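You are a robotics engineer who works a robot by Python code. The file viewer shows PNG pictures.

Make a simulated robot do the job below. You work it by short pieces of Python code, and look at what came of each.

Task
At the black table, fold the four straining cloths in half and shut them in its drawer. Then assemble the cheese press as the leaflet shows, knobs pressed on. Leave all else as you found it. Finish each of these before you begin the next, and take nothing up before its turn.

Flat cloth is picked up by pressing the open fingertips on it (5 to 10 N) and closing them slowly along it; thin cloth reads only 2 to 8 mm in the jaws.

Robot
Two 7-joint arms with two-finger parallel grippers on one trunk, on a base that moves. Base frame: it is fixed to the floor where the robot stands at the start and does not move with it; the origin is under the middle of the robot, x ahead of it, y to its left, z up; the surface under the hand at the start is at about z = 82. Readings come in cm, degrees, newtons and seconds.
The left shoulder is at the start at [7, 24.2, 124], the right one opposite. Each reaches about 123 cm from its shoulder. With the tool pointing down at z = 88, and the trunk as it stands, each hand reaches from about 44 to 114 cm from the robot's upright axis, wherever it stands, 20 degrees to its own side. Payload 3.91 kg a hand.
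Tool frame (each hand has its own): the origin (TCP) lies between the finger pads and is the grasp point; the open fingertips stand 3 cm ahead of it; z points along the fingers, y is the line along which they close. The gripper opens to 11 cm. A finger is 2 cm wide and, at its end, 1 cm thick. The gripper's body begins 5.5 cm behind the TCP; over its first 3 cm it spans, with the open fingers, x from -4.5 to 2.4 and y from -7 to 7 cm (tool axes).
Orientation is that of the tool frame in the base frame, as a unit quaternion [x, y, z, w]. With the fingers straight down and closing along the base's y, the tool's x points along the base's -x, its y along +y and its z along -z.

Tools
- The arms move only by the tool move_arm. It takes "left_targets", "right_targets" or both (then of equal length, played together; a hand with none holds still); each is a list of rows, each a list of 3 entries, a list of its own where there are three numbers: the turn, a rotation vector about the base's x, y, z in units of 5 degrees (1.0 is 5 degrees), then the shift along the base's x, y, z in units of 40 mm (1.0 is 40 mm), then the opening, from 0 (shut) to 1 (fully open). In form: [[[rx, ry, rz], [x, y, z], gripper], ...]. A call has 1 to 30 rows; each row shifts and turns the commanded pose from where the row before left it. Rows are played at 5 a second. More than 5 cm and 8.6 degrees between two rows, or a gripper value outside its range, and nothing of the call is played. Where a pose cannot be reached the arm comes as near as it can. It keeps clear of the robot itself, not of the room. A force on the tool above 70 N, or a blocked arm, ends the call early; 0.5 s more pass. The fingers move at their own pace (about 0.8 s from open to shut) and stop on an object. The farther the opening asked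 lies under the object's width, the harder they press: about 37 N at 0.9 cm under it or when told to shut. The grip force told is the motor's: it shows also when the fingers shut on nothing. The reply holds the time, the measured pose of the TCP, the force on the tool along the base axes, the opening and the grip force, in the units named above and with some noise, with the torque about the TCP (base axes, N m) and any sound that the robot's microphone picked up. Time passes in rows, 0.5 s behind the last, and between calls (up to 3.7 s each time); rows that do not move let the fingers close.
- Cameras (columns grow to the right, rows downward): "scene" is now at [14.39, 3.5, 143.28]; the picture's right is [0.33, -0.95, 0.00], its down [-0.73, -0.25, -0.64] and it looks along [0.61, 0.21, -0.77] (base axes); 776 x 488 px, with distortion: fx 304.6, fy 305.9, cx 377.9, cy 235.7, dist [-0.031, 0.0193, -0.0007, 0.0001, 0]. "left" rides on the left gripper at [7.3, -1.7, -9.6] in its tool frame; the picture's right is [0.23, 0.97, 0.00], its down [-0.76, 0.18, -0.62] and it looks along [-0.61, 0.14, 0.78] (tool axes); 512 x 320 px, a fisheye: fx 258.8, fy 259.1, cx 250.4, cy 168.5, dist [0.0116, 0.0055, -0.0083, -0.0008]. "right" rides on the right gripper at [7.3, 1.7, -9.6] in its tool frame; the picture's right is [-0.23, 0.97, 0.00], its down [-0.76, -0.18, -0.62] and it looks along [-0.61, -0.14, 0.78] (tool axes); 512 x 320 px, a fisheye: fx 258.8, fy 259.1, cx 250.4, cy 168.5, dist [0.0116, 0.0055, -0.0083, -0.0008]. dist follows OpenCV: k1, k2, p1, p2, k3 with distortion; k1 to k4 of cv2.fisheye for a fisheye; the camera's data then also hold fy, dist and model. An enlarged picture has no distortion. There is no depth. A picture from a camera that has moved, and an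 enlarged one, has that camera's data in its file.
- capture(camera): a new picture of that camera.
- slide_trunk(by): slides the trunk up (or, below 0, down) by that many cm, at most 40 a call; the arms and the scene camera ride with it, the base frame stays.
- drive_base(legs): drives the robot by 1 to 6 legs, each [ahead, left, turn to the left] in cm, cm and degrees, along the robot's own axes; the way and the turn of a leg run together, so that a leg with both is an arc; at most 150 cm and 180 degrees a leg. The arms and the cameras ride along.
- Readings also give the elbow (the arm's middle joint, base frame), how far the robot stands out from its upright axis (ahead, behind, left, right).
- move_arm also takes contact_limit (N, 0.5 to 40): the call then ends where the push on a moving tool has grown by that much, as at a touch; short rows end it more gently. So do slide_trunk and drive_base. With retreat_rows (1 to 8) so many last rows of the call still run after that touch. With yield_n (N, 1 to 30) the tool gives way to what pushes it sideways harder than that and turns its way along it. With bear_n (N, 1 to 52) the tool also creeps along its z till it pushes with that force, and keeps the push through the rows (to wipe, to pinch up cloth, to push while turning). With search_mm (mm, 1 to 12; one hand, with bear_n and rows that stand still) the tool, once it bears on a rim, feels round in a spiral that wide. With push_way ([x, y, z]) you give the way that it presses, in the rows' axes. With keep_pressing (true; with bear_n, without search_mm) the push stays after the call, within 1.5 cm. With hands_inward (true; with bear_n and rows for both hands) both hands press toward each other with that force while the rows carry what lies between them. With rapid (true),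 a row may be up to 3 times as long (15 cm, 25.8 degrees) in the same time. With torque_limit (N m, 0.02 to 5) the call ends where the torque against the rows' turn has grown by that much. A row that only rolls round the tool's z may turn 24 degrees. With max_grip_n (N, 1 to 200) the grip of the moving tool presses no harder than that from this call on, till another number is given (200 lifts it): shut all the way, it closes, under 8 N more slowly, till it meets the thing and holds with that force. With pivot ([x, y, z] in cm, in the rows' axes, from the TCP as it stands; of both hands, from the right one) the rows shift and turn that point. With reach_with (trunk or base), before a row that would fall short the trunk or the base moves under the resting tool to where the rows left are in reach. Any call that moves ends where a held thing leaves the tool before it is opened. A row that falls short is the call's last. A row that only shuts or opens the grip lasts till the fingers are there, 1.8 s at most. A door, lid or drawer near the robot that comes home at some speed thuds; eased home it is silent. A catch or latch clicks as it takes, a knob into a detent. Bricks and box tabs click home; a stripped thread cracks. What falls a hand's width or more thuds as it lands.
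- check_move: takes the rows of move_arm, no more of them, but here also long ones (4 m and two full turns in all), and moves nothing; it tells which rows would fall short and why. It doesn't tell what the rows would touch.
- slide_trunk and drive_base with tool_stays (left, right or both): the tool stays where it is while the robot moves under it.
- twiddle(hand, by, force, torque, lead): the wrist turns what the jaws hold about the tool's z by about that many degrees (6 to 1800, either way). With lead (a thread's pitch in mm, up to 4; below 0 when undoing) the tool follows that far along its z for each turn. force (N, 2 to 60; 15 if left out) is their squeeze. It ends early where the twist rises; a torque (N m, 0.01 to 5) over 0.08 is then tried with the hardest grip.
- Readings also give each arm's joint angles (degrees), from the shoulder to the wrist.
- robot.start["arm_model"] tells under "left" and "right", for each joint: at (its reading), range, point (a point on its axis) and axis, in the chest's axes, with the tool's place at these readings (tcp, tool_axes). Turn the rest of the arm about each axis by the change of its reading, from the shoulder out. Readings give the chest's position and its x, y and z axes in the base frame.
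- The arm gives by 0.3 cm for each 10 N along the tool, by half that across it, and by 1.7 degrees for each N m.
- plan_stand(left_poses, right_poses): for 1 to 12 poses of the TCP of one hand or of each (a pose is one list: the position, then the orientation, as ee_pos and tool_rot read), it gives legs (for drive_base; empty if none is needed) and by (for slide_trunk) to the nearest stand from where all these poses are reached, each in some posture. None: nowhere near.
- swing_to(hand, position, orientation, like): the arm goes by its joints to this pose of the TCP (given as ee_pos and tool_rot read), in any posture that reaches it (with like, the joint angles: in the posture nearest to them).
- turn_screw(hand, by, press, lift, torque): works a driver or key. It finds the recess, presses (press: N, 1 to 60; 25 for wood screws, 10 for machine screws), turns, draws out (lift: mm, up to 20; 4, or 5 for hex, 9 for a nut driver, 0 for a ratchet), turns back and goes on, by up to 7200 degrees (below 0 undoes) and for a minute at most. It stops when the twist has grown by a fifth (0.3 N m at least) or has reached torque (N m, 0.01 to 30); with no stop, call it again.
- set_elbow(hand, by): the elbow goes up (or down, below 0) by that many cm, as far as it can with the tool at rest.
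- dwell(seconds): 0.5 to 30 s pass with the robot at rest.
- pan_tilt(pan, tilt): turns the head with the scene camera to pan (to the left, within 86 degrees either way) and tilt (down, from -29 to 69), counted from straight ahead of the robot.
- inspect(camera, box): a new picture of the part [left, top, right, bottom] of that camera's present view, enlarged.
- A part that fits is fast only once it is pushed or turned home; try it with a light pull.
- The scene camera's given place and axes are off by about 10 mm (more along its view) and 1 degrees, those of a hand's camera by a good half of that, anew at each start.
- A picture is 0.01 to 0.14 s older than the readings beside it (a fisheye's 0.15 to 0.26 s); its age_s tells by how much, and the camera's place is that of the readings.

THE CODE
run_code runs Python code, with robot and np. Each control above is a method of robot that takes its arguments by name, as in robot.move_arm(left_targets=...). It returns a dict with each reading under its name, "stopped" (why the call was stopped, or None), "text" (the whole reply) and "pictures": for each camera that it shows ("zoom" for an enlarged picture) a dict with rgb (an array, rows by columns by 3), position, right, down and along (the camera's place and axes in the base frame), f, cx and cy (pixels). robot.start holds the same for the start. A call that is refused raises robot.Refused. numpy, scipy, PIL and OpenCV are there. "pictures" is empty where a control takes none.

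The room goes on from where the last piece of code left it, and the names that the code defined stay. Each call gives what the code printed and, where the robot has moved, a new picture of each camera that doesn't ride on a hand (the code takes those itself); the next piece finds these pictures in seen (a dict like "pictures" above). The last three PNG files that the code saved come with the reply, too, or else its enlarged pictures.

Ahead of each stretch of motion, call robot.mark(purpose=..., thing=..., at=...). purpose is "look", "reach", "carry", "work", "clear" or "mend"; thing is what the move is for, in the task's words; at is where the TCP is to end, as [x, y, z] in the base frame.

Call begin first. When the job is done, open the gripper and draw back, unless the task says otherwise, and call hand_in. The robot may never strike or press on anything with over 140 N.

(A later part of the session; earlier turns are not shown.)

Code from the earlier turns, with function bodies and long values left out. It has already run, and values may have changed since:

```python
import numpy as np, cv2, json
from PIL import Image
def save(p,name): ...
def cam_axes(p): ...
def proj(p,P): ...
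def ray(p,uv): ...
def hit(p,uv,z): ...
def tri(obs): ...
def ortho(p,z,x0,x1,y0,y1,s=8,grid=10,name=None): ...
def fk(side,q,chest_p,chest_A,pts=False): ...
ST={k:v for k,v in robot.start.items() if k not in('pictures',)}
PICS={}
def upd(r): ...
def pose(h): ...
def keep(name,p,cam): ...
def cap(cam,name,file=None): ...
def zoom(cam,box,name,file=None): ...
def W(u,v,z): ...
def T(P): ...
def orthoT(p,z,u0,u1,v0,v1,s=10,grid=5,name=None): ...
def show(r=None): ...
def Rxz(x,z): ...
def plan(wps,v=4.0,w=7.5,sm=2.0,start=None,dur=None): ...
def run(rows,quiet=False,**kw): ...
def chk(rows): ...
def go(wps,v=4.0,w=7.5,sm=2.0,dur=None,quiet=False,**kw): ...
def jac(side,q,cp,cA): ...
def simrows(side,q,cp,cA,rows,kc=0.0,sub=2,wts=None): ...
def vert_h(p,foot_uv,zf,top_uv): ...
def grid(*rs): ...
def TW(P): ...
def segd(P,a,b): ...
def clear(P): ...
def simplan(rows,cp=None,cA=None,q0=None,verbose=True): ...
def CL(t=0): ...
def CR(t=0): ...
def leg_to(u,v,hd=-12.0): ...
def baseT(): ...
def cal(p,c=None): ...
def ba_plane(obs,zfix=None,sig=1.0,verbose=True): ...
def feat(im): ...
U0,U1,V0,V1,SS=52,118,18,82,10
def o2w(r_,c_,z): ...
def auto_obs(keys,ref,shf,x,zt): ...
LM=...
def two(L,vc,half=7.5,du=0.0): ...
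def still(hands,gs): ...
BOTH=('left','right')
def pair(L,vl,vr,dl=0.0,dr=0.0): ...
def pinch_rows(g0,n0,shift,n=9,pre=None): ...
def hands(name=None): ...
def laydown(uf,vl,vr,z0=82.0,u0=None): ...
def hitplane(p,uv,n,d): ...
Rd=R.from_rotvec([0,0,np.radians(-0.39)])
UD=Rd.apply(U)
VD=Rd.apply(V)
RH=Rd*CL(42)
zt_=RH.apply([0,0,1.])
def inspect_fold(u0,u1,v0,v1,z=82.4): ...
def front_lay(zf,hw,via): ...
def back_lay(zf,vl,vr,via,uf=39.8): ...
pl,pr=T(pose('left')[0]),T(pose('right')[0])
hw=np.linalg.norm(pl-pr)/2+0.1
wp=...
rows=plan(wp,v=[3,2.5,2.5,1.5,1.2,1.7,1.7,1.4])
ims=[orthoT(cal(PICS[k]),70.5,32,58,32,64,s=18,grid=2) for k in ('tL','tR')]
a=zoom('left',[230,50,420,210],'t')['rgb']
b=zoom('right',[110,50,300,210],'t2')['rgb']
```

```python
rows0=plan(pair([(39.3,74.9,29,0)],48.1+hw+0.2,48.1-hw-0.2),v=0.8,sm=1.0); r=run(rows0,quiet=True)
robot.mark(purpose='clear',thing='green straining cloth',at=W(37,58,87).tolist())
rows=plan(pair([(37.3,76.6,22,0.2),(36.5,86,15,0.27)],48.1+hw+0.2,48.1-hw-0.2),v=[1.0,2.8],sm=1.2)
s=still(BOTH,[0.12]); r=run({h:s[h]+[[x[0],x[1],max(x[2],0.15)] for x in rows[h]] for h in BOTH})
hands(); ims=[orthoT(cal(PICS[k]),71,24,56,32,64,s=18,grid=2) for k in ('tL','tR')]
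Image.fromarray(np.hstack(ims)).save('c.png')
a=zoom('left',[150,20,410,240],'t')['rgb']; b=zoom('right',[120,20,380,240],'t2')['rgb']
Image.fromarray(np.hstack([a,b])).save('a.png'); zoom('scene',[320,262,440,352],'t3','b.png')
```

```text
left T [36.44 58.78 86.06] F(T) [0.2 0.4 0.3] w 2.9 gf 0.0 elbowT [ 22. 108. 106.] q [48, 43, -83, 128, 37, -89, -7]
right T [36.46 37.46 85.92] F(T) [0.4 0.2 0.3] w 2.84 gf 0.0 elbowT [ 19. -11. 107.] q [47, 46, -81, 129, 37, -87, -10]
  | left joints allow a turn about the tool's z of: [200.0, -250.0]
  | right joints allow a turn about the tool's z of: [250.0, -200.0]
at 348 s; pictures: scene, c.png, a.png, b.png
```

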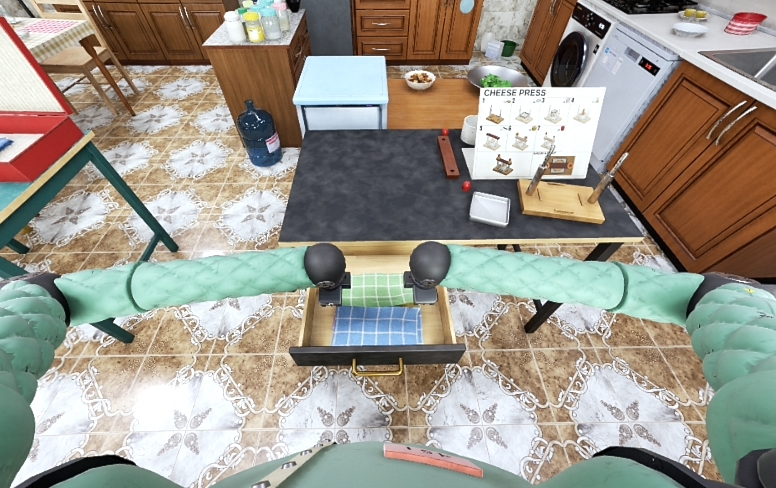

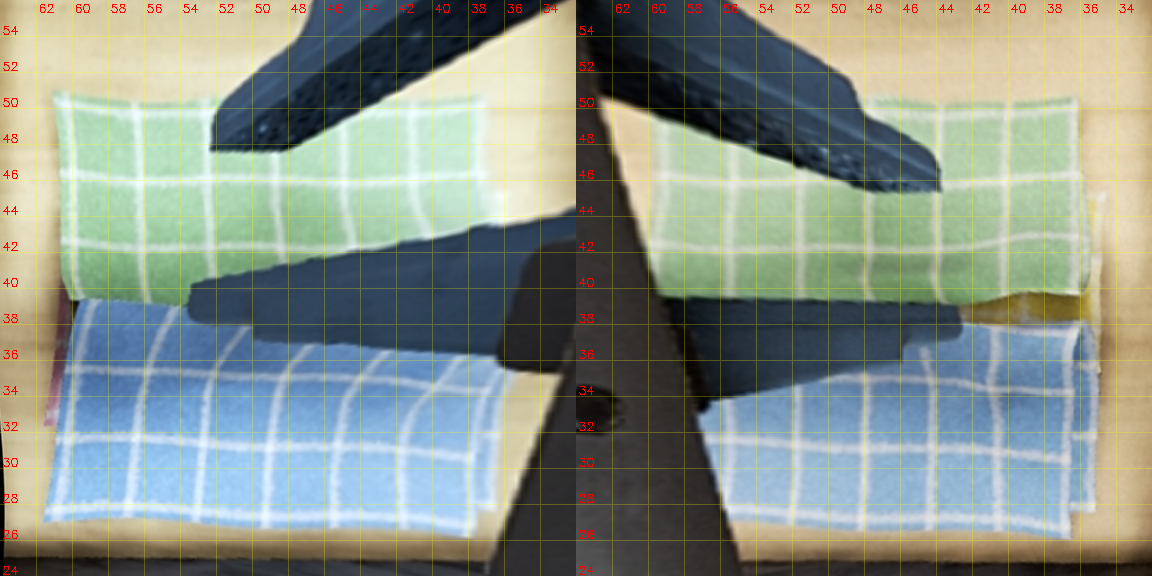

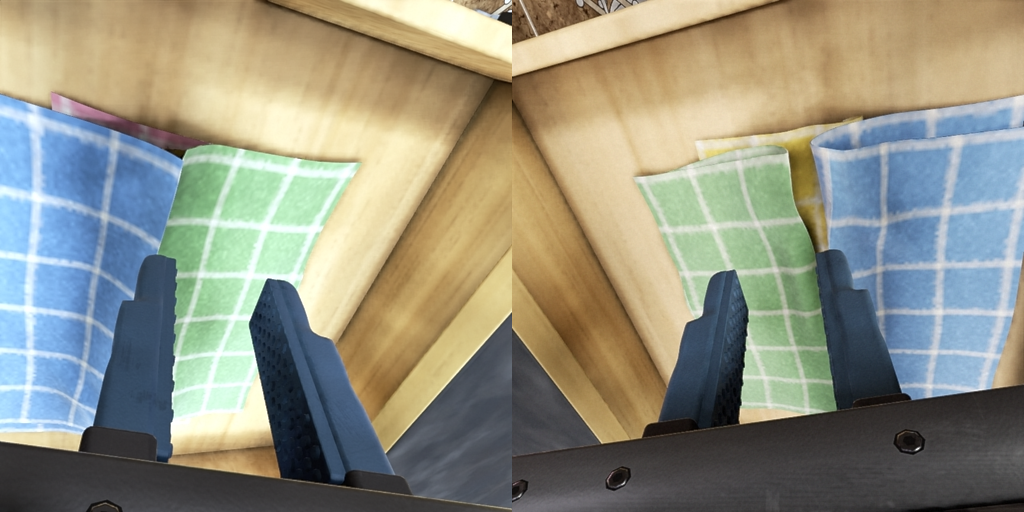

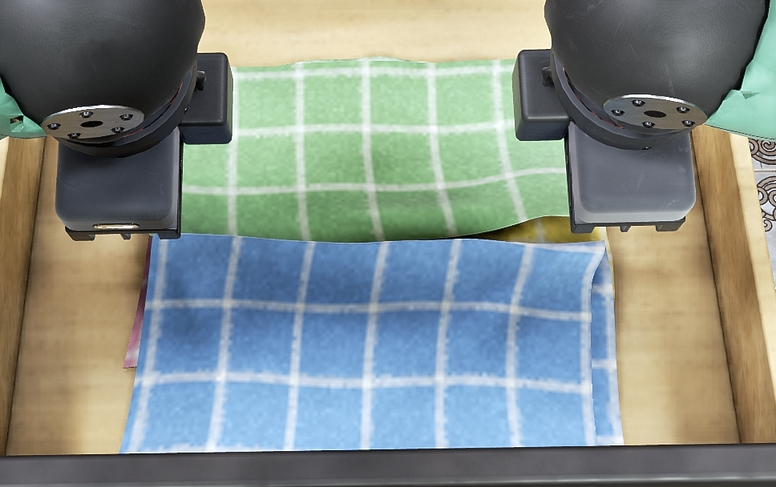

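```python
a=orthoT(cal(PICS['S2']),0,-40,230,-200,60,s=3,grid=20); b=orthoT(cal(PICS['S0']),0,-40,230,-200,60,s=3,grid=20)
Image.fromarray(np.hstack([a,b])).save('a.png')
a=orthoT(cal(PICS['Z8']),76,100,190,-70,40,s=7,grid=10,name='b.png')
p=cap('scene','S4'); orthoT(cal(p),0,-40,230,-200,60,s=3,grid=20,name='c.png')
```

```text
at 348 s; pictures: a.png, b.png, c.png
```

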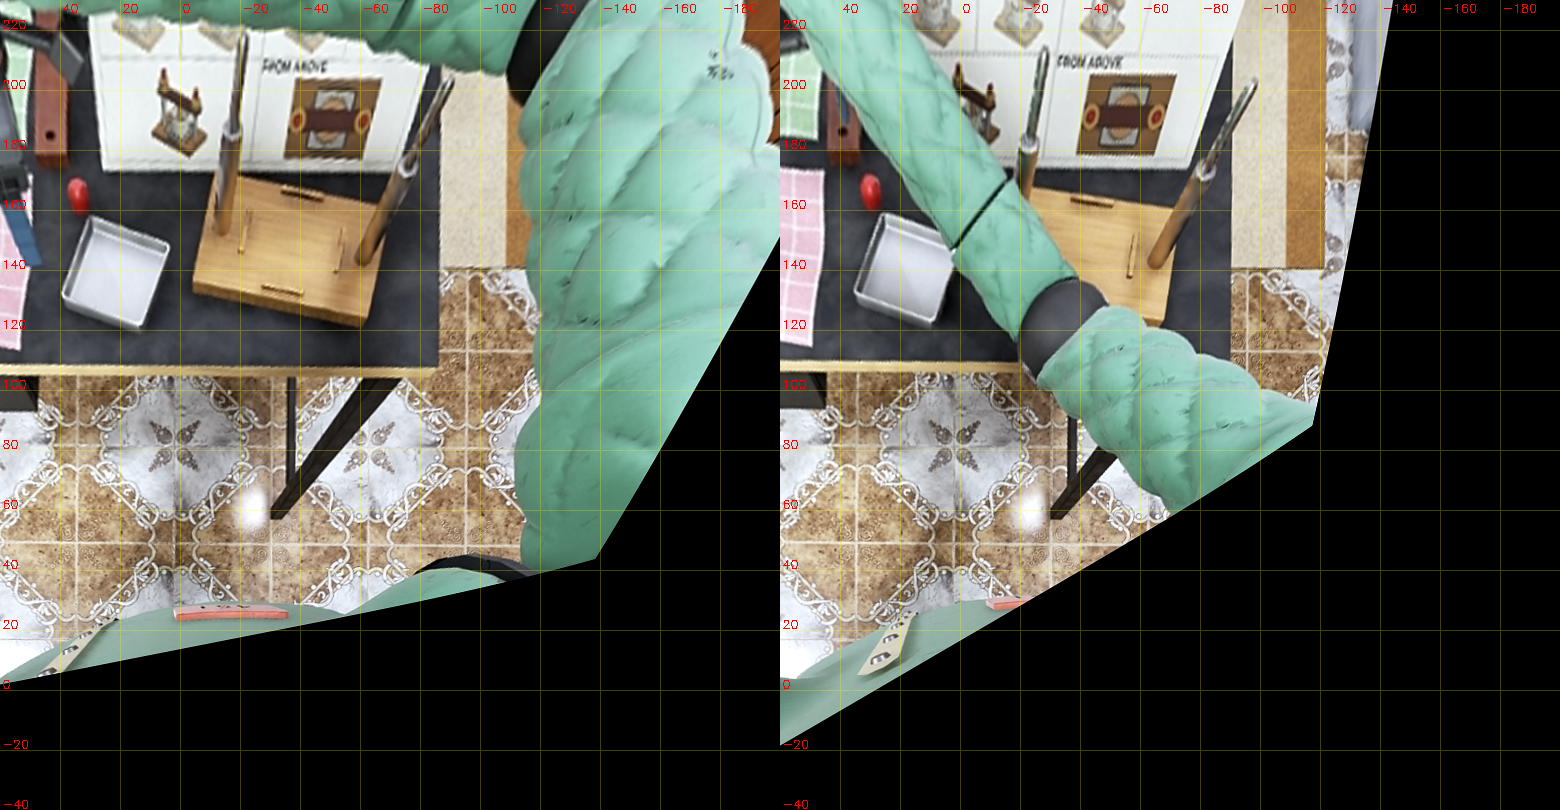

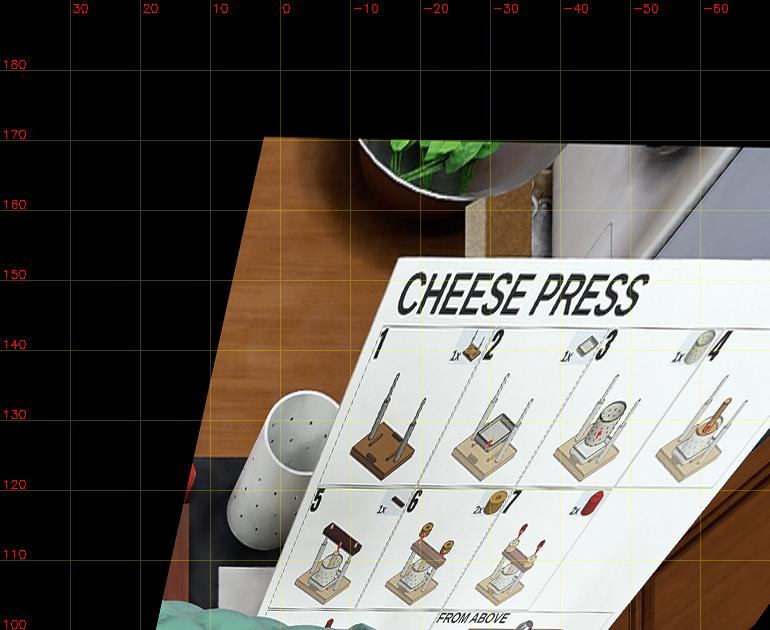

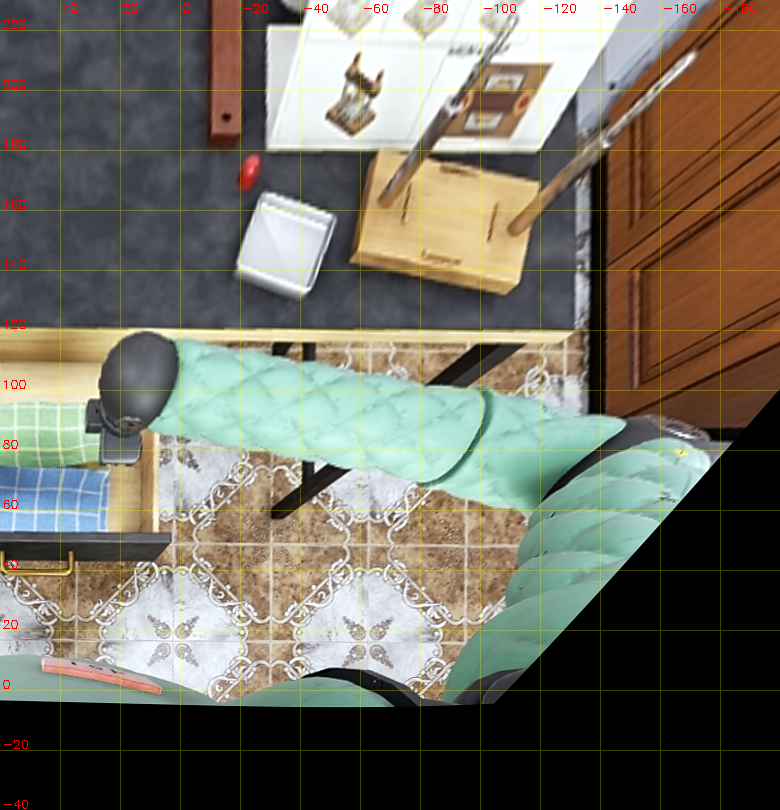

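```python
hd=W(18.31,48.4,74.65)
robot.mark(purpose='reach',thing='drawer handle',at=hd.tolist())
wp={'left':[(W(22,51,88),CL(30),0.27),(W(15.8,48.6,83),Rd*CL(42),0.27),(hd-zt_*4.0,RH,0.27)],
    'right':[(W(37,28,96),CR(15),0.5),(W(40,22,103),CR(10),0.8),(W(42,20,106),CR(10),0.9)]}
rows=plan(wp,v=[4,3.2,2.2]); chk(rows); simplan(rows); r=run(rows)
p=cap('left','tL'); im=p['rgb'].copy(); b0=hd+zt_*1.2
for d in (-5,-2.5,0,2.5,5):
    u_,v_=proj(cal(p),b0+VD*d)[0]; cv2.circle(im,(int(round(u_)),int(round(v_))),2,(0,0,255),-1)
Image.fromarray(im).resize((1024,640)).save('a.png'); zoom('scene',[300,250,460,375],'t3','b.png')
```

```text
12 rows: every row is in reach
left end elbow [ 1. 98. 87.] clear {} margins [79, 53, 52, 5, 129, 7, 165]
right end elbow [ 12. -23. 120.] clear {} margins [112, 70, 67, 8, 97, 23, 144]
left T [15.69 48.36 77.62] F(T) [0.1 0.8 0.4] w 2.9 gf 0.1 elbowT [18. 96. 93.] q [35, 28, -109, 130, -16, -105, 13]
right T [ 41.99  19.93 106.02] F(T) [ 0.3 -0.1  0.1] w 9.74 gf 0.1 elbowT [ 12. -23. 123.] q [60, 65, -68, 132, 68, -90, -27]
  | left joints allow a turn about the tool's z of: [230.0, -220.0]
  | right joints allow a turn about the tool's z of: [200.0, -140.0]
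at 352 s; pictures: scene, a.png, b.png
```

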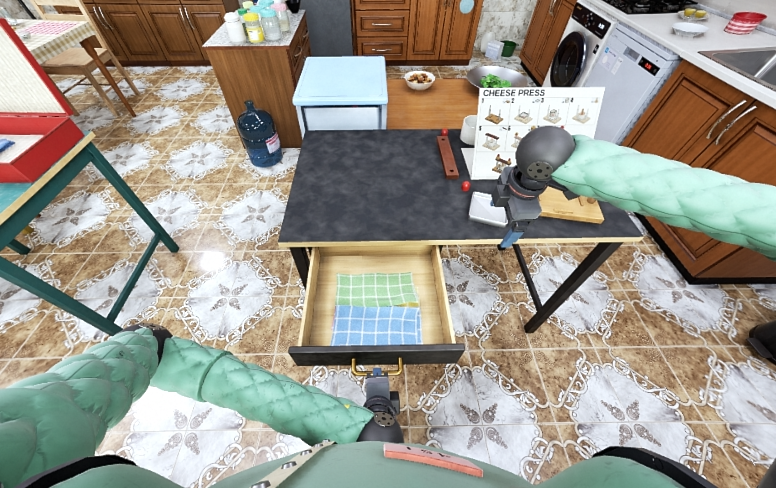

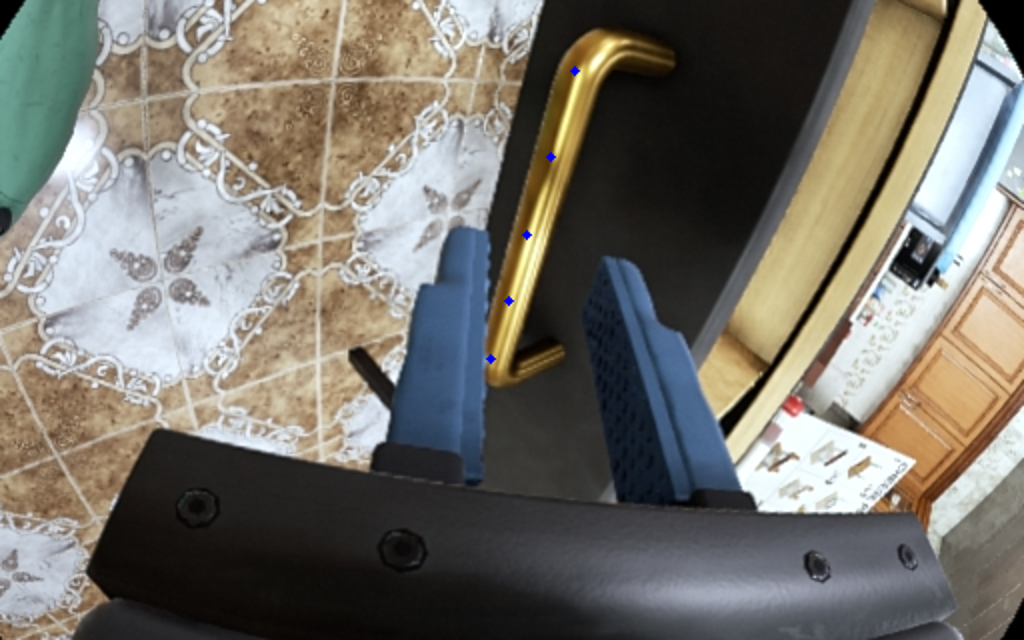

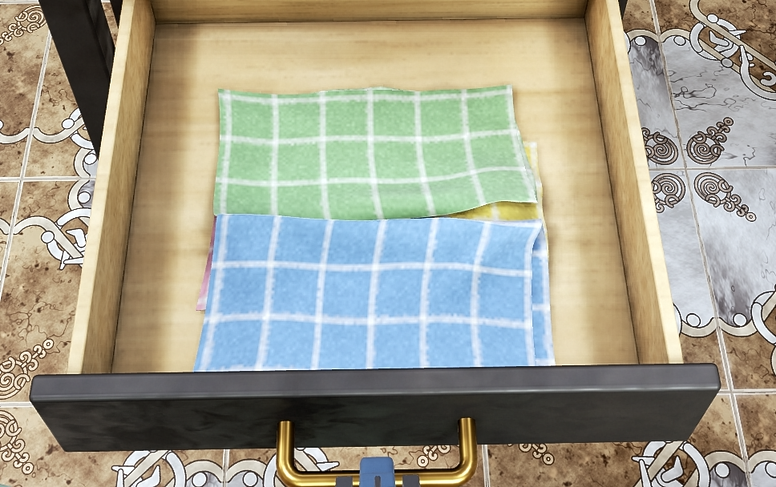

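```python
r=go({'left':[(hd+RH.apply([0,0.1,0]),RH,0.27)]},v=1.6,sm=1.2,quiet=True)
r=run(still(['left'],[0.0]),quiet=True)
home=W(51.22,48.22,74.63)
robot.mark(purpose='work',thing='drawer',at=home.tolist())
r=go({'left':[(hd+UD*3,RH,0),(home-UD*6,RH,0),(home-UD*2,RH,0)]},v=[1.3,2.6,1.5],yield_n=8)
if not r['stopped']:
    p0=pose('left')[0]
    r=run({'left':[[[0,0,0],(UD*0.3/4).tolist(),0.0]]*10},contact_limit=9)
zoom('scene',[280,215,470,300],'t3','b.png')
```

```text
left T [49.1  48.19 74.67] F(T) [-3.2 -3.3  1.3] w 1.16 gf 36.8 elbowT [ 27.  96. 101.] q [48, 29, -92, 106, 4, -77, 1]
right T [ 41.99  20.02 105.98] F(T) [ 0.3 -0.1  0.3] w 9.74 gf 0.0 elbowT [ 12. -23. 123.] q [60, 65, -68, 132, 68, -90, -27]
  | left joints allow a turn about the tool's z of: [220.0, -220.0]
STOPPED: stopped in row 10 (left hand): the force on the tool changed by as much as was asked; the commanded pose now lies on the row's line, as far along as the tool got
left T [51.17 48.18 74.67] F(T) [-0.2  1.   2.5] w 1.16 gf 36.6 elbowT [ 27.  96. 101.] q [48, 28, -91, 104, 5, -75, 0]
right T [ 42.05  20.04 105.95] F(T) [-0.1 -0.1  0.3] w 9.74 gf 0.1 elbowT [ 12. -23. 123.] q [60, 65, -68, 132, 68, -90, -27]
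  | left joints allow a turn about the tool's z of: [220.0, -210.0]
  | heard: thud
  | stopped in row 10 (left hand): the force on the tool changed by as much as was asked; the commanded pose now lies on the row's line, as far along as the tool got
at 360 s; pictures: scene, b.png
```

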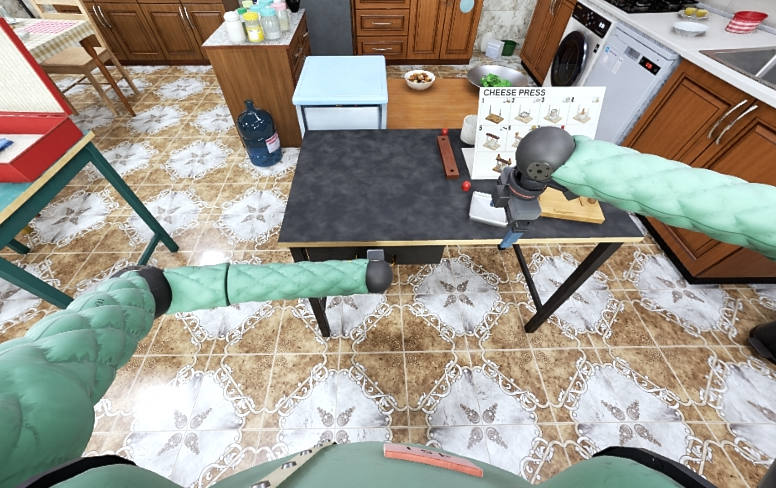

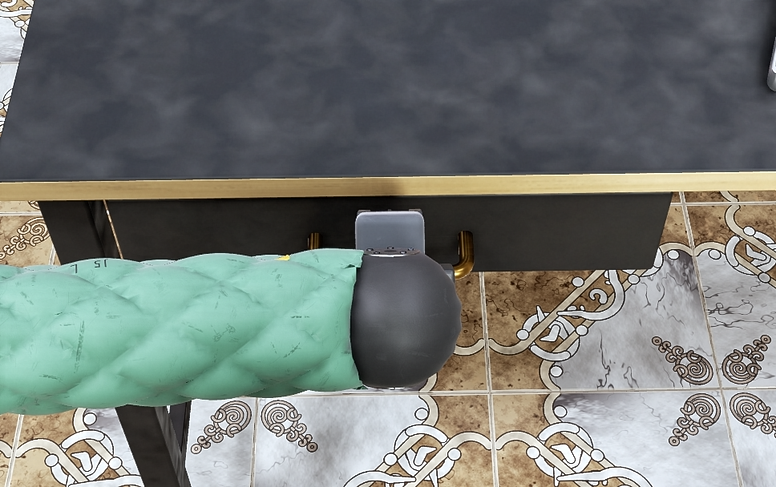

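```python
robot.mark(purpose='clear',thing='drawer handle',at=W(40,68,105).tolist())
p0=pose('left')[0]; r=run(still(['left'],[0.27]),quiet=True)
rows=plan({'left':[(p0-zt_*4.5,RH,0.27),(W(42,53,86),CL(35),0.5),(W(40,68,105),CL(15),0.9)]},v=[1.8,3.5,4]); chk(rows); r=run(rows)
zoom('scene',[280,215,470,300],'Z11','b.png')
robot.mark(purpose='look',thing='floor at the right end of the black table',at=ST['left_ee_pos'])
r=upd(robot.pan_tilt(pan=-62,tilt=42))
```

```text
14 rows: every row is in reach
left T [ 40.01  67.99 105.13] F(T) [0.  0.3 0. ] w 9.97 gf 0.0 elbowT [ 21. 116. 119.] q [62, 55, -73, 136, 59, -93, -13]
right T [ 42.01  20.07 105.98] F(T) [0.3 0.1 0.1] w 9.74 gf 0.0 elbowT [ 12. -23. 123.] q [60, 66, -68, 132, 68, -90, -27]
  | left joints allow a turn about the tool's z of: [170.0, -200.0]
at 365 s; pictures: scene, b.png
```

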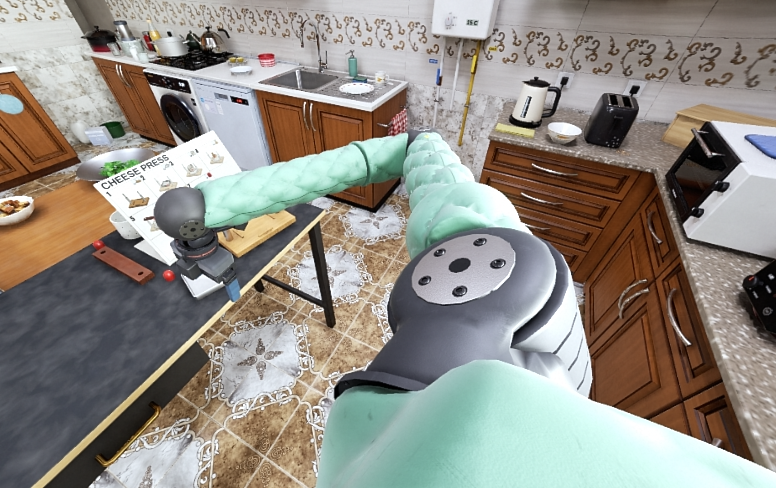

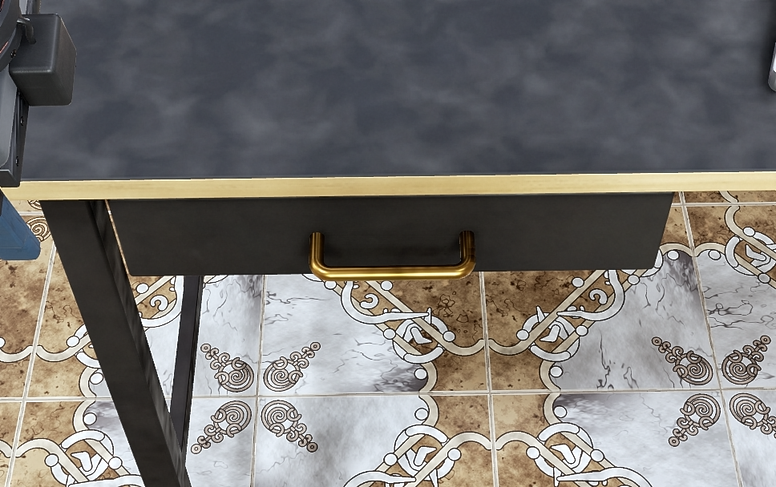

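```python
S5=keep('S5',seen['scene'],'scene'); c5=cal(S5)
print('shut check',T(hit(cal(PICS['Z11']),[(350,275),(430,274)],73.6)).round(2))
a=orthoT(c5,0,-100,200,-220,60,s=3,grid=20); b=orthoT(c5,88,-100,200,-220,60,s=3,grid=20)
Image.fromarray(np.hstack([a,b])).save('a.png')
zoom('scene',[330,120,600,330],'t','b.png')
```

```text
shut check [[51.87 51.34 73.6 ]
 [51.81 45.07 73.6 ]]
at 365 s; pictures: a.png, b.png
```

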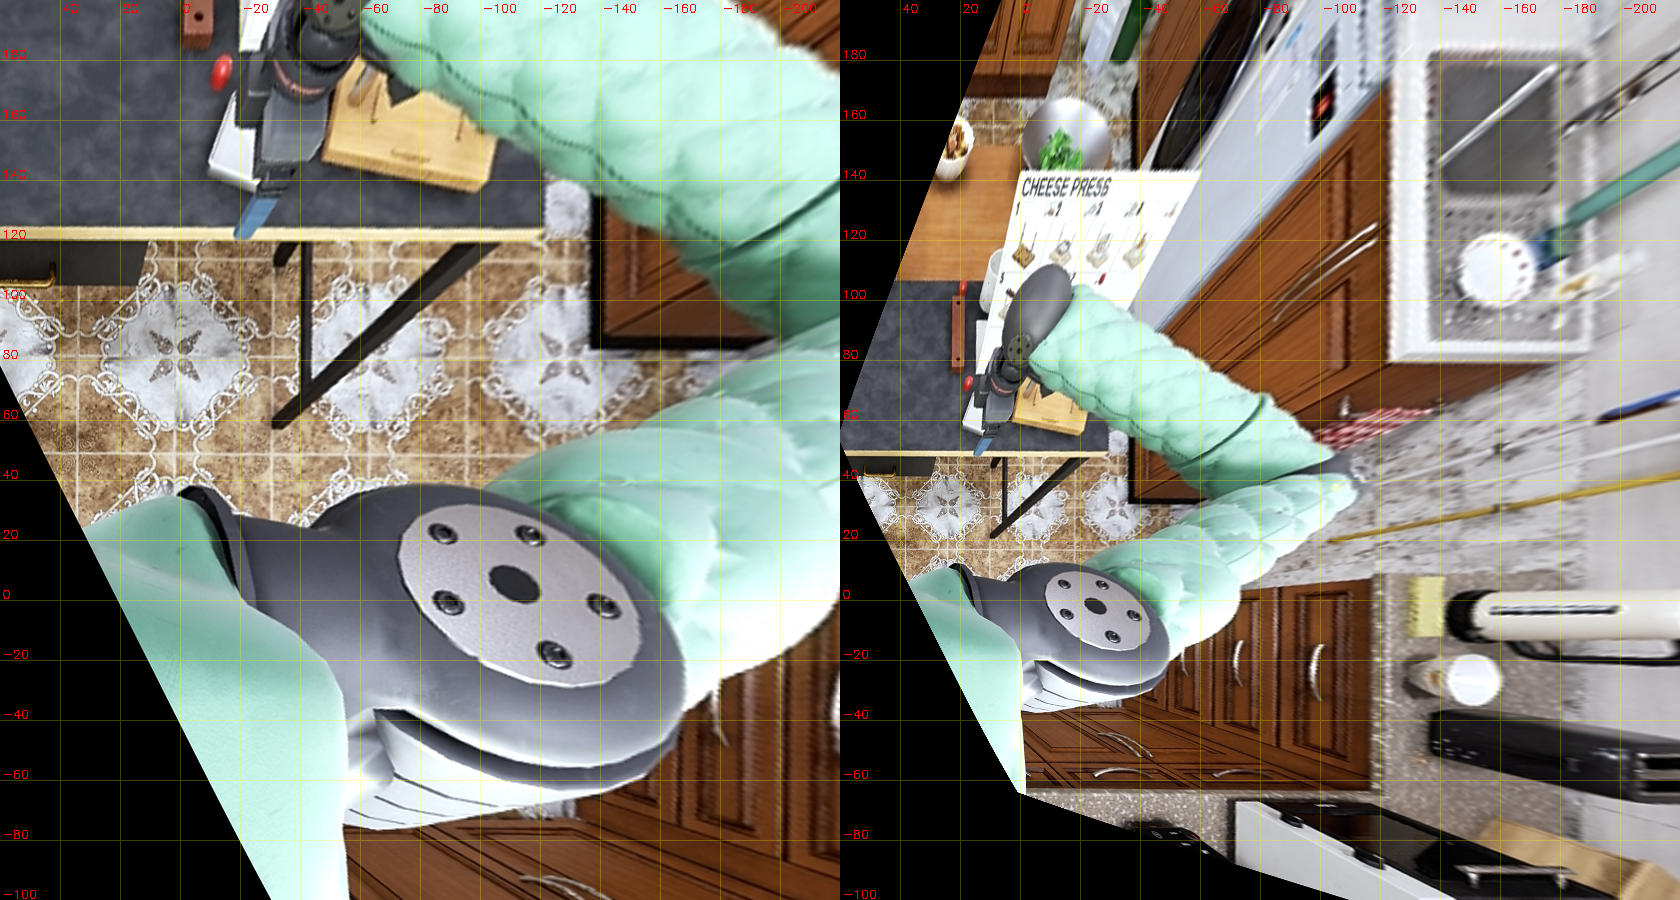

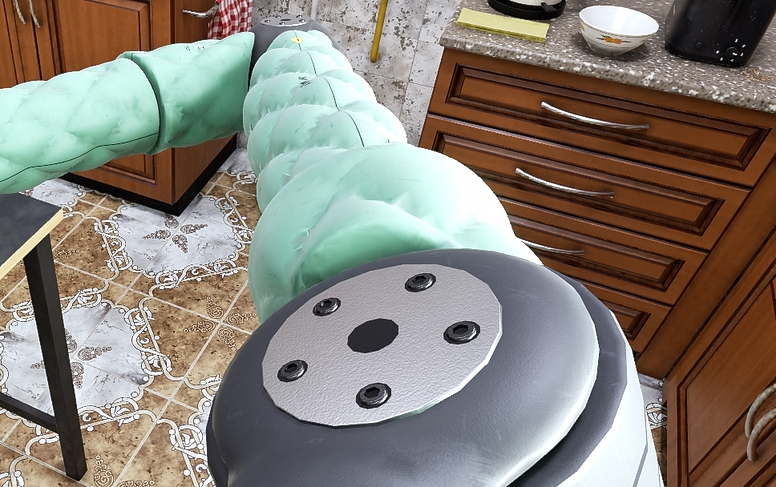

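```python
print('dark thing',T(hit(cal(PICS['S4']),[(752,345),(770,360),(765,325)],0)).round(0))
def legs_via(pts):
    x,y,h=ST['robot x, y, heading']; out=[]; track=[]
    for (u,v,ht) in pts:
        hd_=ht-12.0; d=W(u,v,0)[:2]-np.array([x,y]); dt=np.radians(hd_-h); a=np.radians(h)+dt/2; k=np.sinc(dt/2/np.pi)
        leg=[float((d[0]*np.cos(a)+d[1]*np.sin(a))/k),float((-d[0]*np.sin(a)+d[1]*np.cos(a))/k),float(hd_-h)]; out.append(leg)
        px,py=x,y
        for s in np.linspace(0,1,21)[1:]:
            aa=np.radians(h)+dt*(s-0.025); px+=(leg[0]*np.cos(aa)-leg[1]*np.sin(aa))/20; py+=(leg[0]*np.sin(aa)+leg[1]*np.cos(aa))/20
            track.append((*T([px,py,0])[:2],h+12+np.degrees(dt)*s))
        x,y,h=*W(u,v,0)[:2],hd_
    return out,np.array(track)
def boxd(p,u0,u1,v0,v1): return np.hypot(np.maximum(np.maximum(u0-p[:,0],p[:,0]-u1),0),np.maximum(np.maximum(v0-p[:,1],p[:,1]-v1),0)).min()
legs,tr=legs_via([(-5,-35,0),(85,-71,90)]); print(np.round(legs,1))
for nm,b in dict(table=(55,115,-34,79),sink=(82,300,-200,-126),corner=(-120,8,-200,-118),rear=(-120,-60,-200,200)).items(): print(nm,round(boxd(tr,*b)))
print(tr[20::3].round(0))
```

```text
dark thing [[  48. -143.    0.]
 [  41. -145.    0.]
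 [  59. -158.    0.]]
[[ 12.3 -84.4   0.4]
 [ 42.4 -99.   90. ]]
table 37
sink 52
corner 52
rear 44
[[ -3. -40.   4.]
 [  6. -53.  18.]
 [ 18. -64.  32.]
 [ 33. -72.  45.]
 [ 48. -76.  58.]
 [ 64. -76.  72.]
 [ 80. -73.  86.]]
at 365 s; pictures: none, as the robot has not moved
```

```python
robot.mark(purpose='reach',thing='cheese press tray',at=W(66,-13,117).tolist())
r=upd(robot.slide_trunk(by=12)); upd(robot.pan_tilt(pan=0,tilt=55))
r=upd(robot.drive_base(legs=legs)); show(r); print(baseT(),ST['stands out'],ST['chest position'])
S6=cap('scene','S6'); cap('left','L9'); cap('right','R9'); Image.fromarray(np.hstack([PICS['L9']['rgb'],PICS['R9']['rgb']])).save('a.png')
zoom('scene',[250,110,530,320],'Z12','b.png')
```

```text
left T [ 64.64 -14.05 117.09] F(T) [-0.3  0.4  0.3] w 9.97 gf 0.1 elbowT [ 17. -34. 131.] q [62, 56, -74, 137, 59, -93, -12]
right T [112.49 -11.19 118.06] F(T) [-0.3  0.3  0.5] w 9.74 gf 0.1 elbowT [156. -40. 135.] q [60, 66, -68, 132, 68, -90, -27]
  | cut short: leg 2
(array([ 84.4, -70.2]), 78.4) [66.0, 27.0, 75.0, 81.0] [67.68, -85.64, 146.0]
at 380 s; pictures: scene, a.png, b.png
```

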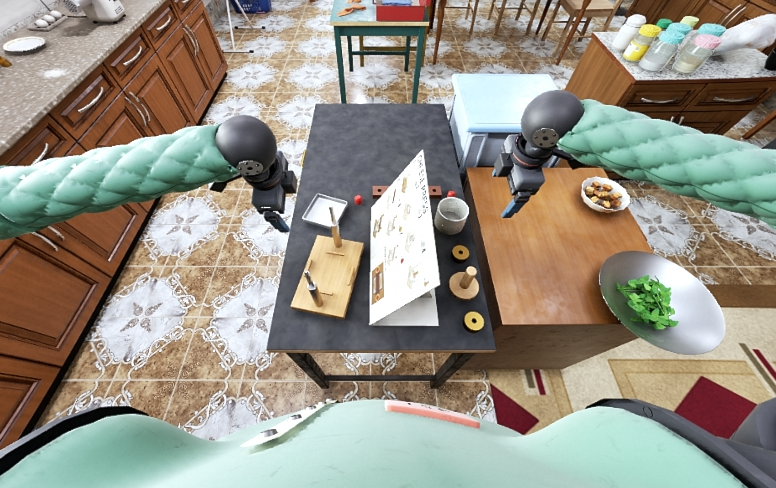

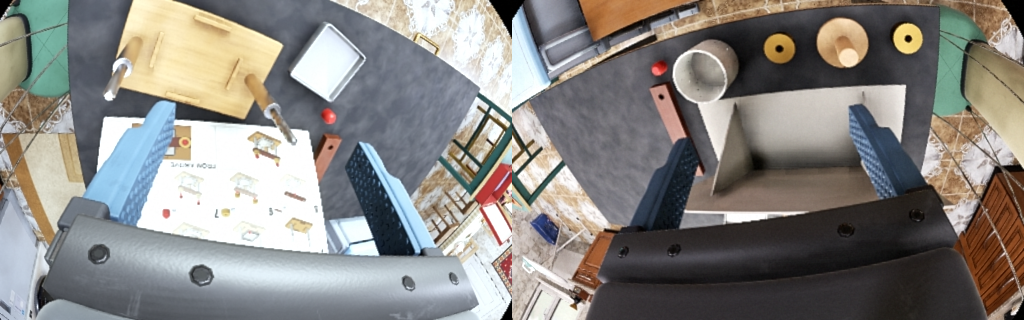

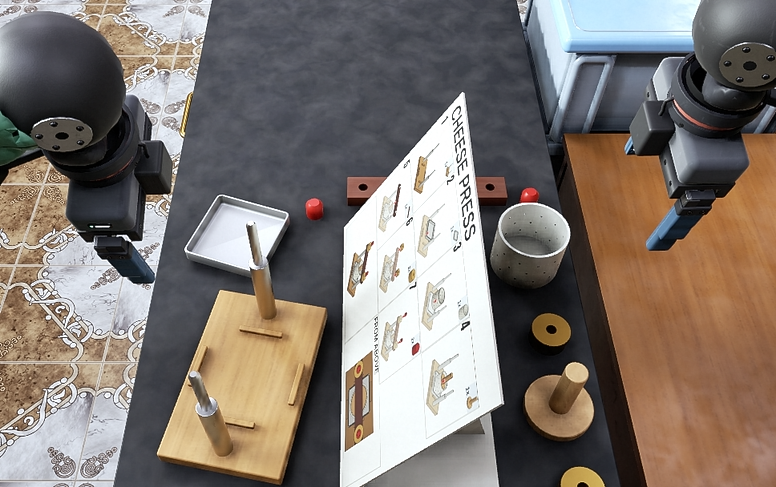

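```python
print(r['text'])
zoom('scene',[285,225,385,325],'Sb','a.png'); zoom('scene',[295,180,385,260],'St','b.png'); zoom('scene',[420,180,510,340],'Sp','c.png')
```

```text
t: 380.4
left_ee_pos: [60.31, -27.18, 117.09]
left_tool_rot: [0.094, 0.987, 0.13, 0.014]
left_contact_force: [-0.2, 0.5, 0.3]
left_moment: [-0.08, -0.04, -0.01]
left_grip_width: 9.97
left_finger_force: 0.1
left_joint angles: [62.1, 55.5, -73.5, 136.7, 59.3, -92.9, -12.5]
left_elbow: [9.4, -36.9, 131.3]
right_ee_pos: [107.71, -34.33, 118.06]
right_tool_rot: [0.992, -0.094, 0.013, -0.085]
right_contact_force: [-0.2, 0.3, 0.5]
right_moment: [-0.03, -0.01, 0.01]
right_grip_width: 9.74
right_finger_force: 0.1
right_joint angles: [60.3, 65.5, -68.1, 132.2, 68.1, -89.7, -27.0]
right_elbow: [144.0, -71.8, 134.6]
trunk travel left (down, up): [-90.6, 3.4]
robot x, y, heading: [67.93, -86.22, 78.4]
stands out: [66.0, 27.0, 75.0, 81.0]
chest position: [67.68, -85.64, 146.0]
chest axes: [[0.1996, 0.9798, -0.0071], [-0.9799, 0.1996, 0.0001], [0.0016, 0.007, 1.0]]
head pan, tilt: [-0.1, 55.0]
cut short: leg 2
at 380 s; pictures: a.png, b.png, c.png
```

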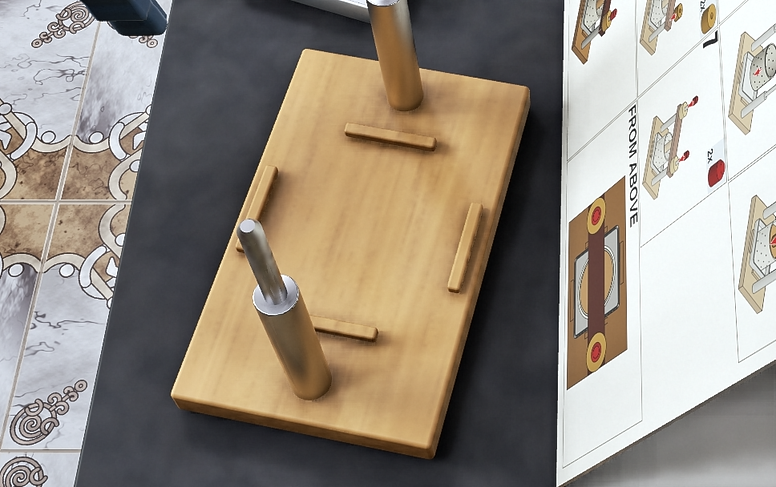

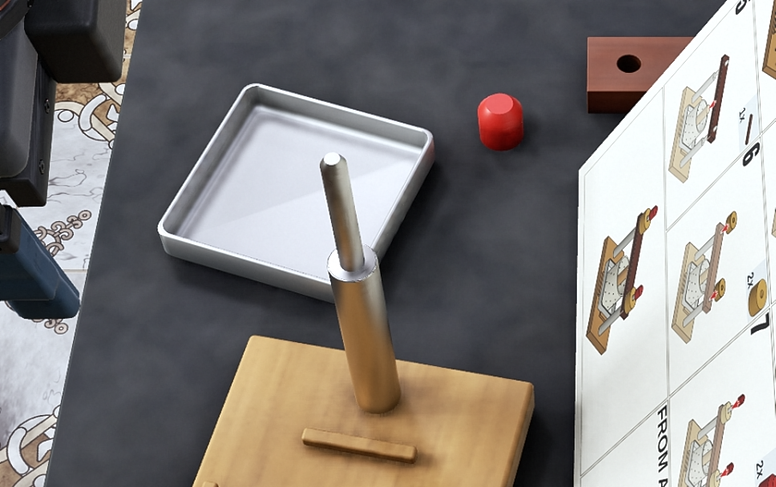

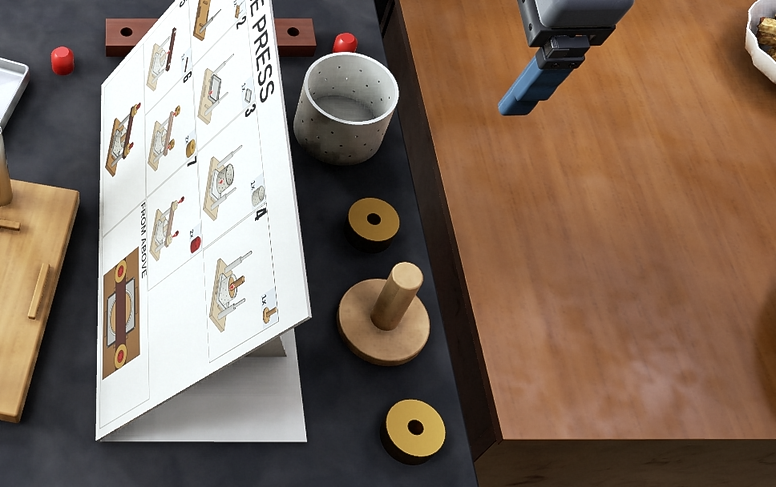

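```python
zoom('left',[95,0,305,150],'Lb','a.png'); zoom('left',[270,10,385,150],'Lt','b.png')
a=zoom('right',[125,20,290,130],'Rm')['rgb']; b=zoom('right',[280,5,425,100],'Rf')['rgb']; Image.fromarray(np.hstack([a,b])).save('c.png')
```

```text
at 380 s; pictures: a.png, b.png, c.png
```

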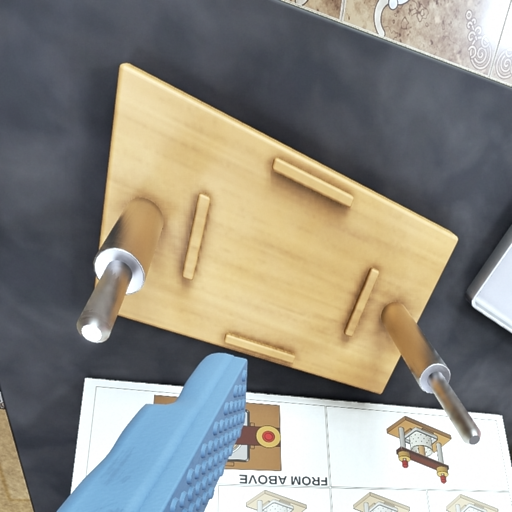

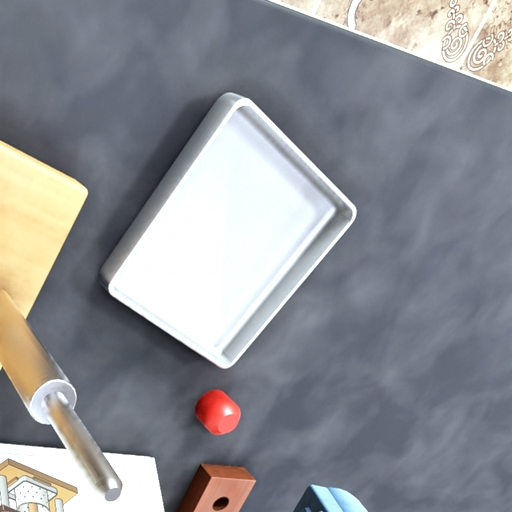

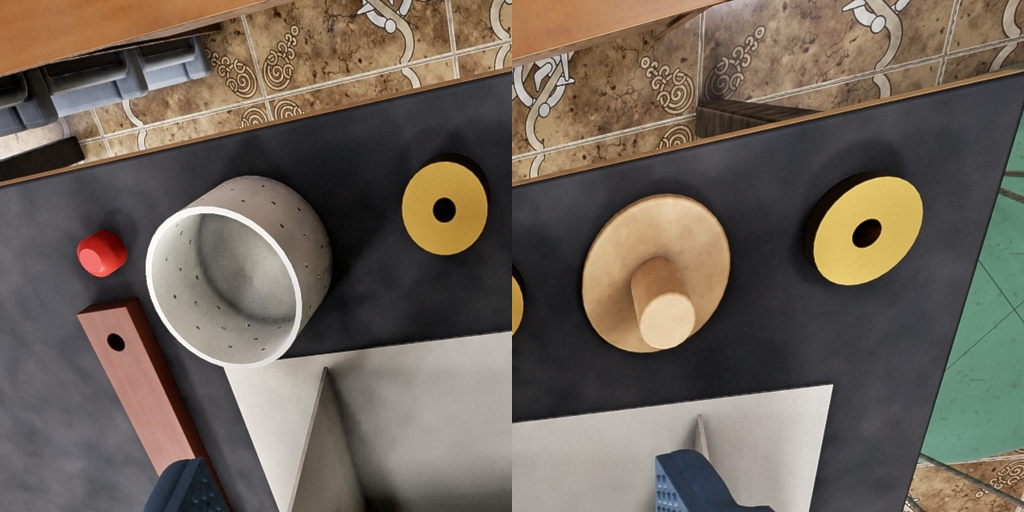

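```python
OB={'p2tip':{'Sb':(247,226),'Lb':(92,332)},'p2sh':{'Sb':(276,296),'Lb':(120,271)},'p1tip':{'St':(333,159),'Lb':(474,439),'Lt':(113,493)},'p1sh':{'St':(353,264),'Lb':(435,378),'Lt':(52,402)},
'baseNL':{'Sb':(172,398),'Lb':(123,65)},'baseFL':{'Sb':(304,49),'Lb':(457,238)},'baseFR':{'Sb':(529,88),'Lb':(380,393)},
'cFl':{'Sb':(347,128),'Lb':(375,269)},'cFr':{'Sb':(434,142),'Lb':(350,334)},'cRf':{'Sb':(475,205),'Lb':(293,357)},'cRn':{'Sb':(454,289),'Lb':(227,339)},
'cLf':{'Sb':(271,168),'Lb':(351,200)},'cLn':{'Sb':(240,248),'Lb':(275,164)},'cNr':{'Sb':(375,332),'Lb':(188,277)},
'knob1':{'St':(500,104),'Lt':(223,420)},'barL':{'St':(628,63),'Lt':(221,503)},
'ring1':{'Sp':(374,219),'Rm':(443,210)},'barR':{'Sp':(293,31),'Rm':(116,342)},'knob2':{'Sp':(345,38),'Rm':(94,258)},'mould':{'Sp':(352,89),'Rm':(224,287)},
'foltop':{'Sp':(406,275),'Rf':(156,321)},'ring2':{'Sp':(415,427),'Rf':(354,233)},'plateNR':{'Sp':(306,441),'Rf':(321,384)},'plateFR':{'Rm':(224,366)}}
def triall(names=None):
    out={}
    for k,o in OB.items():
        if len(o)<2 or (names and k not in names): continue
        X_,e=tri([(cal(PICS[p]),uv) for p,uv in o.items()]); out[k]=X_; print(k,T(X_).round(2),e)
    return out
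PT=triall()
```

```text
p2tip [ 68.28 -23.57 103.14] [0.06, 0.06]
p2sh [ 68.29 -23.55  95.44] [0.07, 0.07]
p1tip [ 72.51  -3.7  102.97] [0.04, 0.01, 0.04]
p1sh [72.51 -3.72 95.31] [0.04, 0.04, 0.03]
baseNL [ 60.22 -24.27  83.41] [0.07, 0.07]
baseFL [65.35  0.27 83.51] [0.07, 0.07]
baseFR [80.59 -3.02 83.6 ] [0.05, 0.05]
cFl [68.88 -6.34 84.02] [0.09, 0.09]
cFr [74.62 -7.47 84.19] [0.02, 0.02]
cRf [ 77.41 -12.19  84.32] [0.07, 0.07]
cRn [ 76.4  -17.86  84.34] [0.01, 0.01]
cLf [64.33 -9.33 84.1 ] [0.09, 0.09]
cLn [ 63.19 -15.1   84.4 ] [0.06, 0.06]
cNr [ 71.83 -20.74  84.46] [0.11, 0.11]
knob1 [78.29 16.47 83.74] [0.15, 0.15]
barL [85.85 20.26 83.42] [0.04, 0.04]
ring1 [110.83  -7.42  85.21] [0.13, 0.13]
barR [105.63  18.77  84.91] [0.02, 0.02]
knob2 [111.6   17.34  85.06] [0.13, 0.13]
mould [109.7    5.91  89.76] [0.03, 0.03]
foltop [110.28 -18.02  92.83] [0.03, 0.03]
ring2 [111.02 -29.08  85.04] [0.07, 0.07]
plateNR [101.65 -29.56  82.81] [0.03, 0.03]
at 380 s; pictures: none, as the robot has not moved
```

```python
def plane_matches(ka,kb,z,box,s,half,srch,thr=0.8,n=60,tag=''):
    u0,u1,v0,v1=box; pa,pb=cal(PICS[ka]),cal(PICS[kb])
    A=orthoT(pa,z,u0,u1,v0,v1,s=s,grid=0); B=orthoT(pb,z,u0,u1,v0,v1,s=s,grid=0)
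    def g(im):
        x=cv2.cvtColor(im,cv2.COLOR_RGB2GRAY).astype(np.float32); x=cv2.GaussianBlur(x,(0,0),1.2); return x-cv2.GaussianBlur(x,(0,0),8)
    ga,gb=g(A),g(B); k=np.ones((2*(half+srch)+3,)*2,np.uint8)
    m=cv2.erode(((A.max(2)>6)&(B.max(2)>6)).astype(np.uint8),k); m[:half+srch+2]=0; m[-half-srch-2:]=0; m[:,:half+srch+2]=0; m[:,-half-srch-2:]=0
    cs=cv2.goodFeaturesToTrack(gb,400,0.03,half,mask=m,blockSize=9); out=[]
    if cs is None: return out
    for c_,r_ in cs.reshape(-1,2).astype(int):
        tp=gb[r_-half:r_+half+1,c_-half:c_+half+1]; mm=cv2.matchTemplate(ga[r_-half-srch:r_+half+srch+1,c_-half-srch:c_+half+srch+1],tp,cv2.TM_CCOEFF_NORMED)
        _,mv,_,(mx,my)=cv2.minMaxLoc(mm)
        if mv<thr or not(0<mx<2*srch and 0<my<2*srch): continue
        cx_=mm[my,mx-1]-2*mv+mm[my,mx+1]; cy_=mm[my-1,mx]-2*mv+mm[my+1,mx]
        if max(cx_,cy_)>-0.015: continue
        dx=0.5*(mm[my,mx-1]-mm[my,mx+1])/cx_; dy=0.5*(mm[my-1,mx]-mm[my+1,mx])/cy_
        Pb=W(u1-r_/s,v1-c_/s,z); Pa=W(u1-(r_+my-srch+dy)/s,v1-(c_+mx-srch+dx)/s,z)
        out.append((mv,{ka:tuple(proj(pa,Pa)[0]),kb:tuple(proj(pb,Pb)[0])}))
    out.sort(key=lambda t:-t[0]); return [o for _,o in out[:n]]
FLOOR=[]
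for ka,kb,box in [('S0','L0',(20,110,20,130)),('S2','L2',(20,70,-20,110)),('S2','R2',(20,70,-70,60)),('S3','L3',(20,160,60,150)),('S3','R3',(20,130,60,170)),('S0','S2',(30,130,-40,150)),('S0','S1',(30,130,40,170)),('S2','S3',(30,130,-40,170)),('S3','S4',(30,130,-60,170)),('S4','S5',(20,130,-130,30)),('S4','S6',(0,60,-30,170)),('S6','L9',(-30,50,-40,120)),('S4','L7',(30,100,30,110)),('S4','L8',(-10,60,30,130))]:
    m=plane_matches(ka,kb,0,box,3,14,9,n=25); FLOOR+=m; print(ka,kb,len(m),end='; ')
ZT=82.1
def auto_obs2(keys,allow):
    O={k:orthoT(cal(PICS[k]),ZT,U0,U1,V0,V1,s=SS,grid=0) for k in keys}; F={k:feat(O[k]) for k in keys}; res=[]
    for c in 'ypbg':
        NL,NR,FL,FR=[T(LM[c+n])[:2] for n in('NL','NR','FL','FR')]
        for i in range(1,6):
            for j in range(1,6):
                a,b=i/6,j/6; uv=(1-a)*((1-b)*NL+b*NR)+a*((1-b)*FL+b*FR); r_,c_=int((U1-uv[0])*SS),int((V1-uv[1])*SS)
                ok=lambda k:c in allow.get(k,'ypbg') and O[k][r_-21:r_+22,c_-21:c_+22].max(2).min()>135
                rk=next((k for k in('Z6','Z0') if ok(k)),None)
                if rk is None: continue
                tp=F[rk][r_-16:r_+17,c_-16:c_+17]; got={}
                for k in keys:
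                    if not ok(k): continue
                    m=cv2.matchTemplate(F[k][r_-24:r_+25,c_-24:c_+25],tp,cv2.TM_CCOEFF_NORMED); _,mv,_,(mx,my)=cv2.minMaxLoc(m)
                    if mv<0.75 or not(0<mx<16 and 0<my<16): continue
                    dx=0.5*(m[my,mx-1]-m[my,mx+1])/(m[my,mx-1]-2*mv+m[my,mx+1]); dy=0.5*(m[my-1,mx]-m[my+1,mx])/(m[my-1,mx]-2*mv+m[my+1,mx])
                    got[k]=tuple(proj(cal(PICS[k]),o2w(r_+my-8+dy,c_+mx-8+dx,ZT))[0])
                if len(got)>1: res.append(got)
    return res
CLOTH=auto_obs2(['Z6','Z0','S1','S2','R0','R2','R3','L2','L3','R4','L4','R5','L5','R6','L6'],{'R5':'pbg','L5':'pbg','R6':'g','L6':'g'})
from collections import Counter
print(Counter(k for o in CLOTH for k in o))
a=zoom('left',[60,200,250,310],'gL1')['rgb']; b=zoom('left',[330,230,500,320],'gL2')['rgb']; c=zoom('right',[70,200,230,300],'gR1')['rgb']; d=zoom('right',[290,170,460,280],'gR2')['rgb']
Image.fromarray(np.vstack([np.hstack([a,b]),np.hstack([c,d])])).save('a.png')
a=zoom('left',[130,80,210,150],'fL1')['rgb']; b=zoom('left',[335,125,415,195],'fL2')['rgb']; c=zoom('right',[135,120,215,190],'fR1')['rgb']; d=zoom('right',[315,85,395,155],'fR2')['rgb']
Image.fromarray(np.vstack([np.hstack([a,b]),np.hstack([c,d])])).save('b.png')
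```

```text
S0 L0 25; S2 L2 14; S2 R2 1; S3 L3 0; S3 R3 17; S0 S2 25; S0 S1 25; S2 S3 25; S3 S4 25; S4 S5 25; S4 S6 14; S6 L9 0; S4 L7 0; S4 L8 0; Counter({'Z6': 85, 'Z0': 85, 'L3': 54, 'R3': 51, 'S2': 42, 'L2': 40, 'S1': 38, 'R2': 35, 'R4': 17, 'L4': 13, 'R5': 12, 'L5': 9, 'R0': 9, 'L6': 2, 'R6': 2})
at 380 s; pictures: a.png, b.png
```

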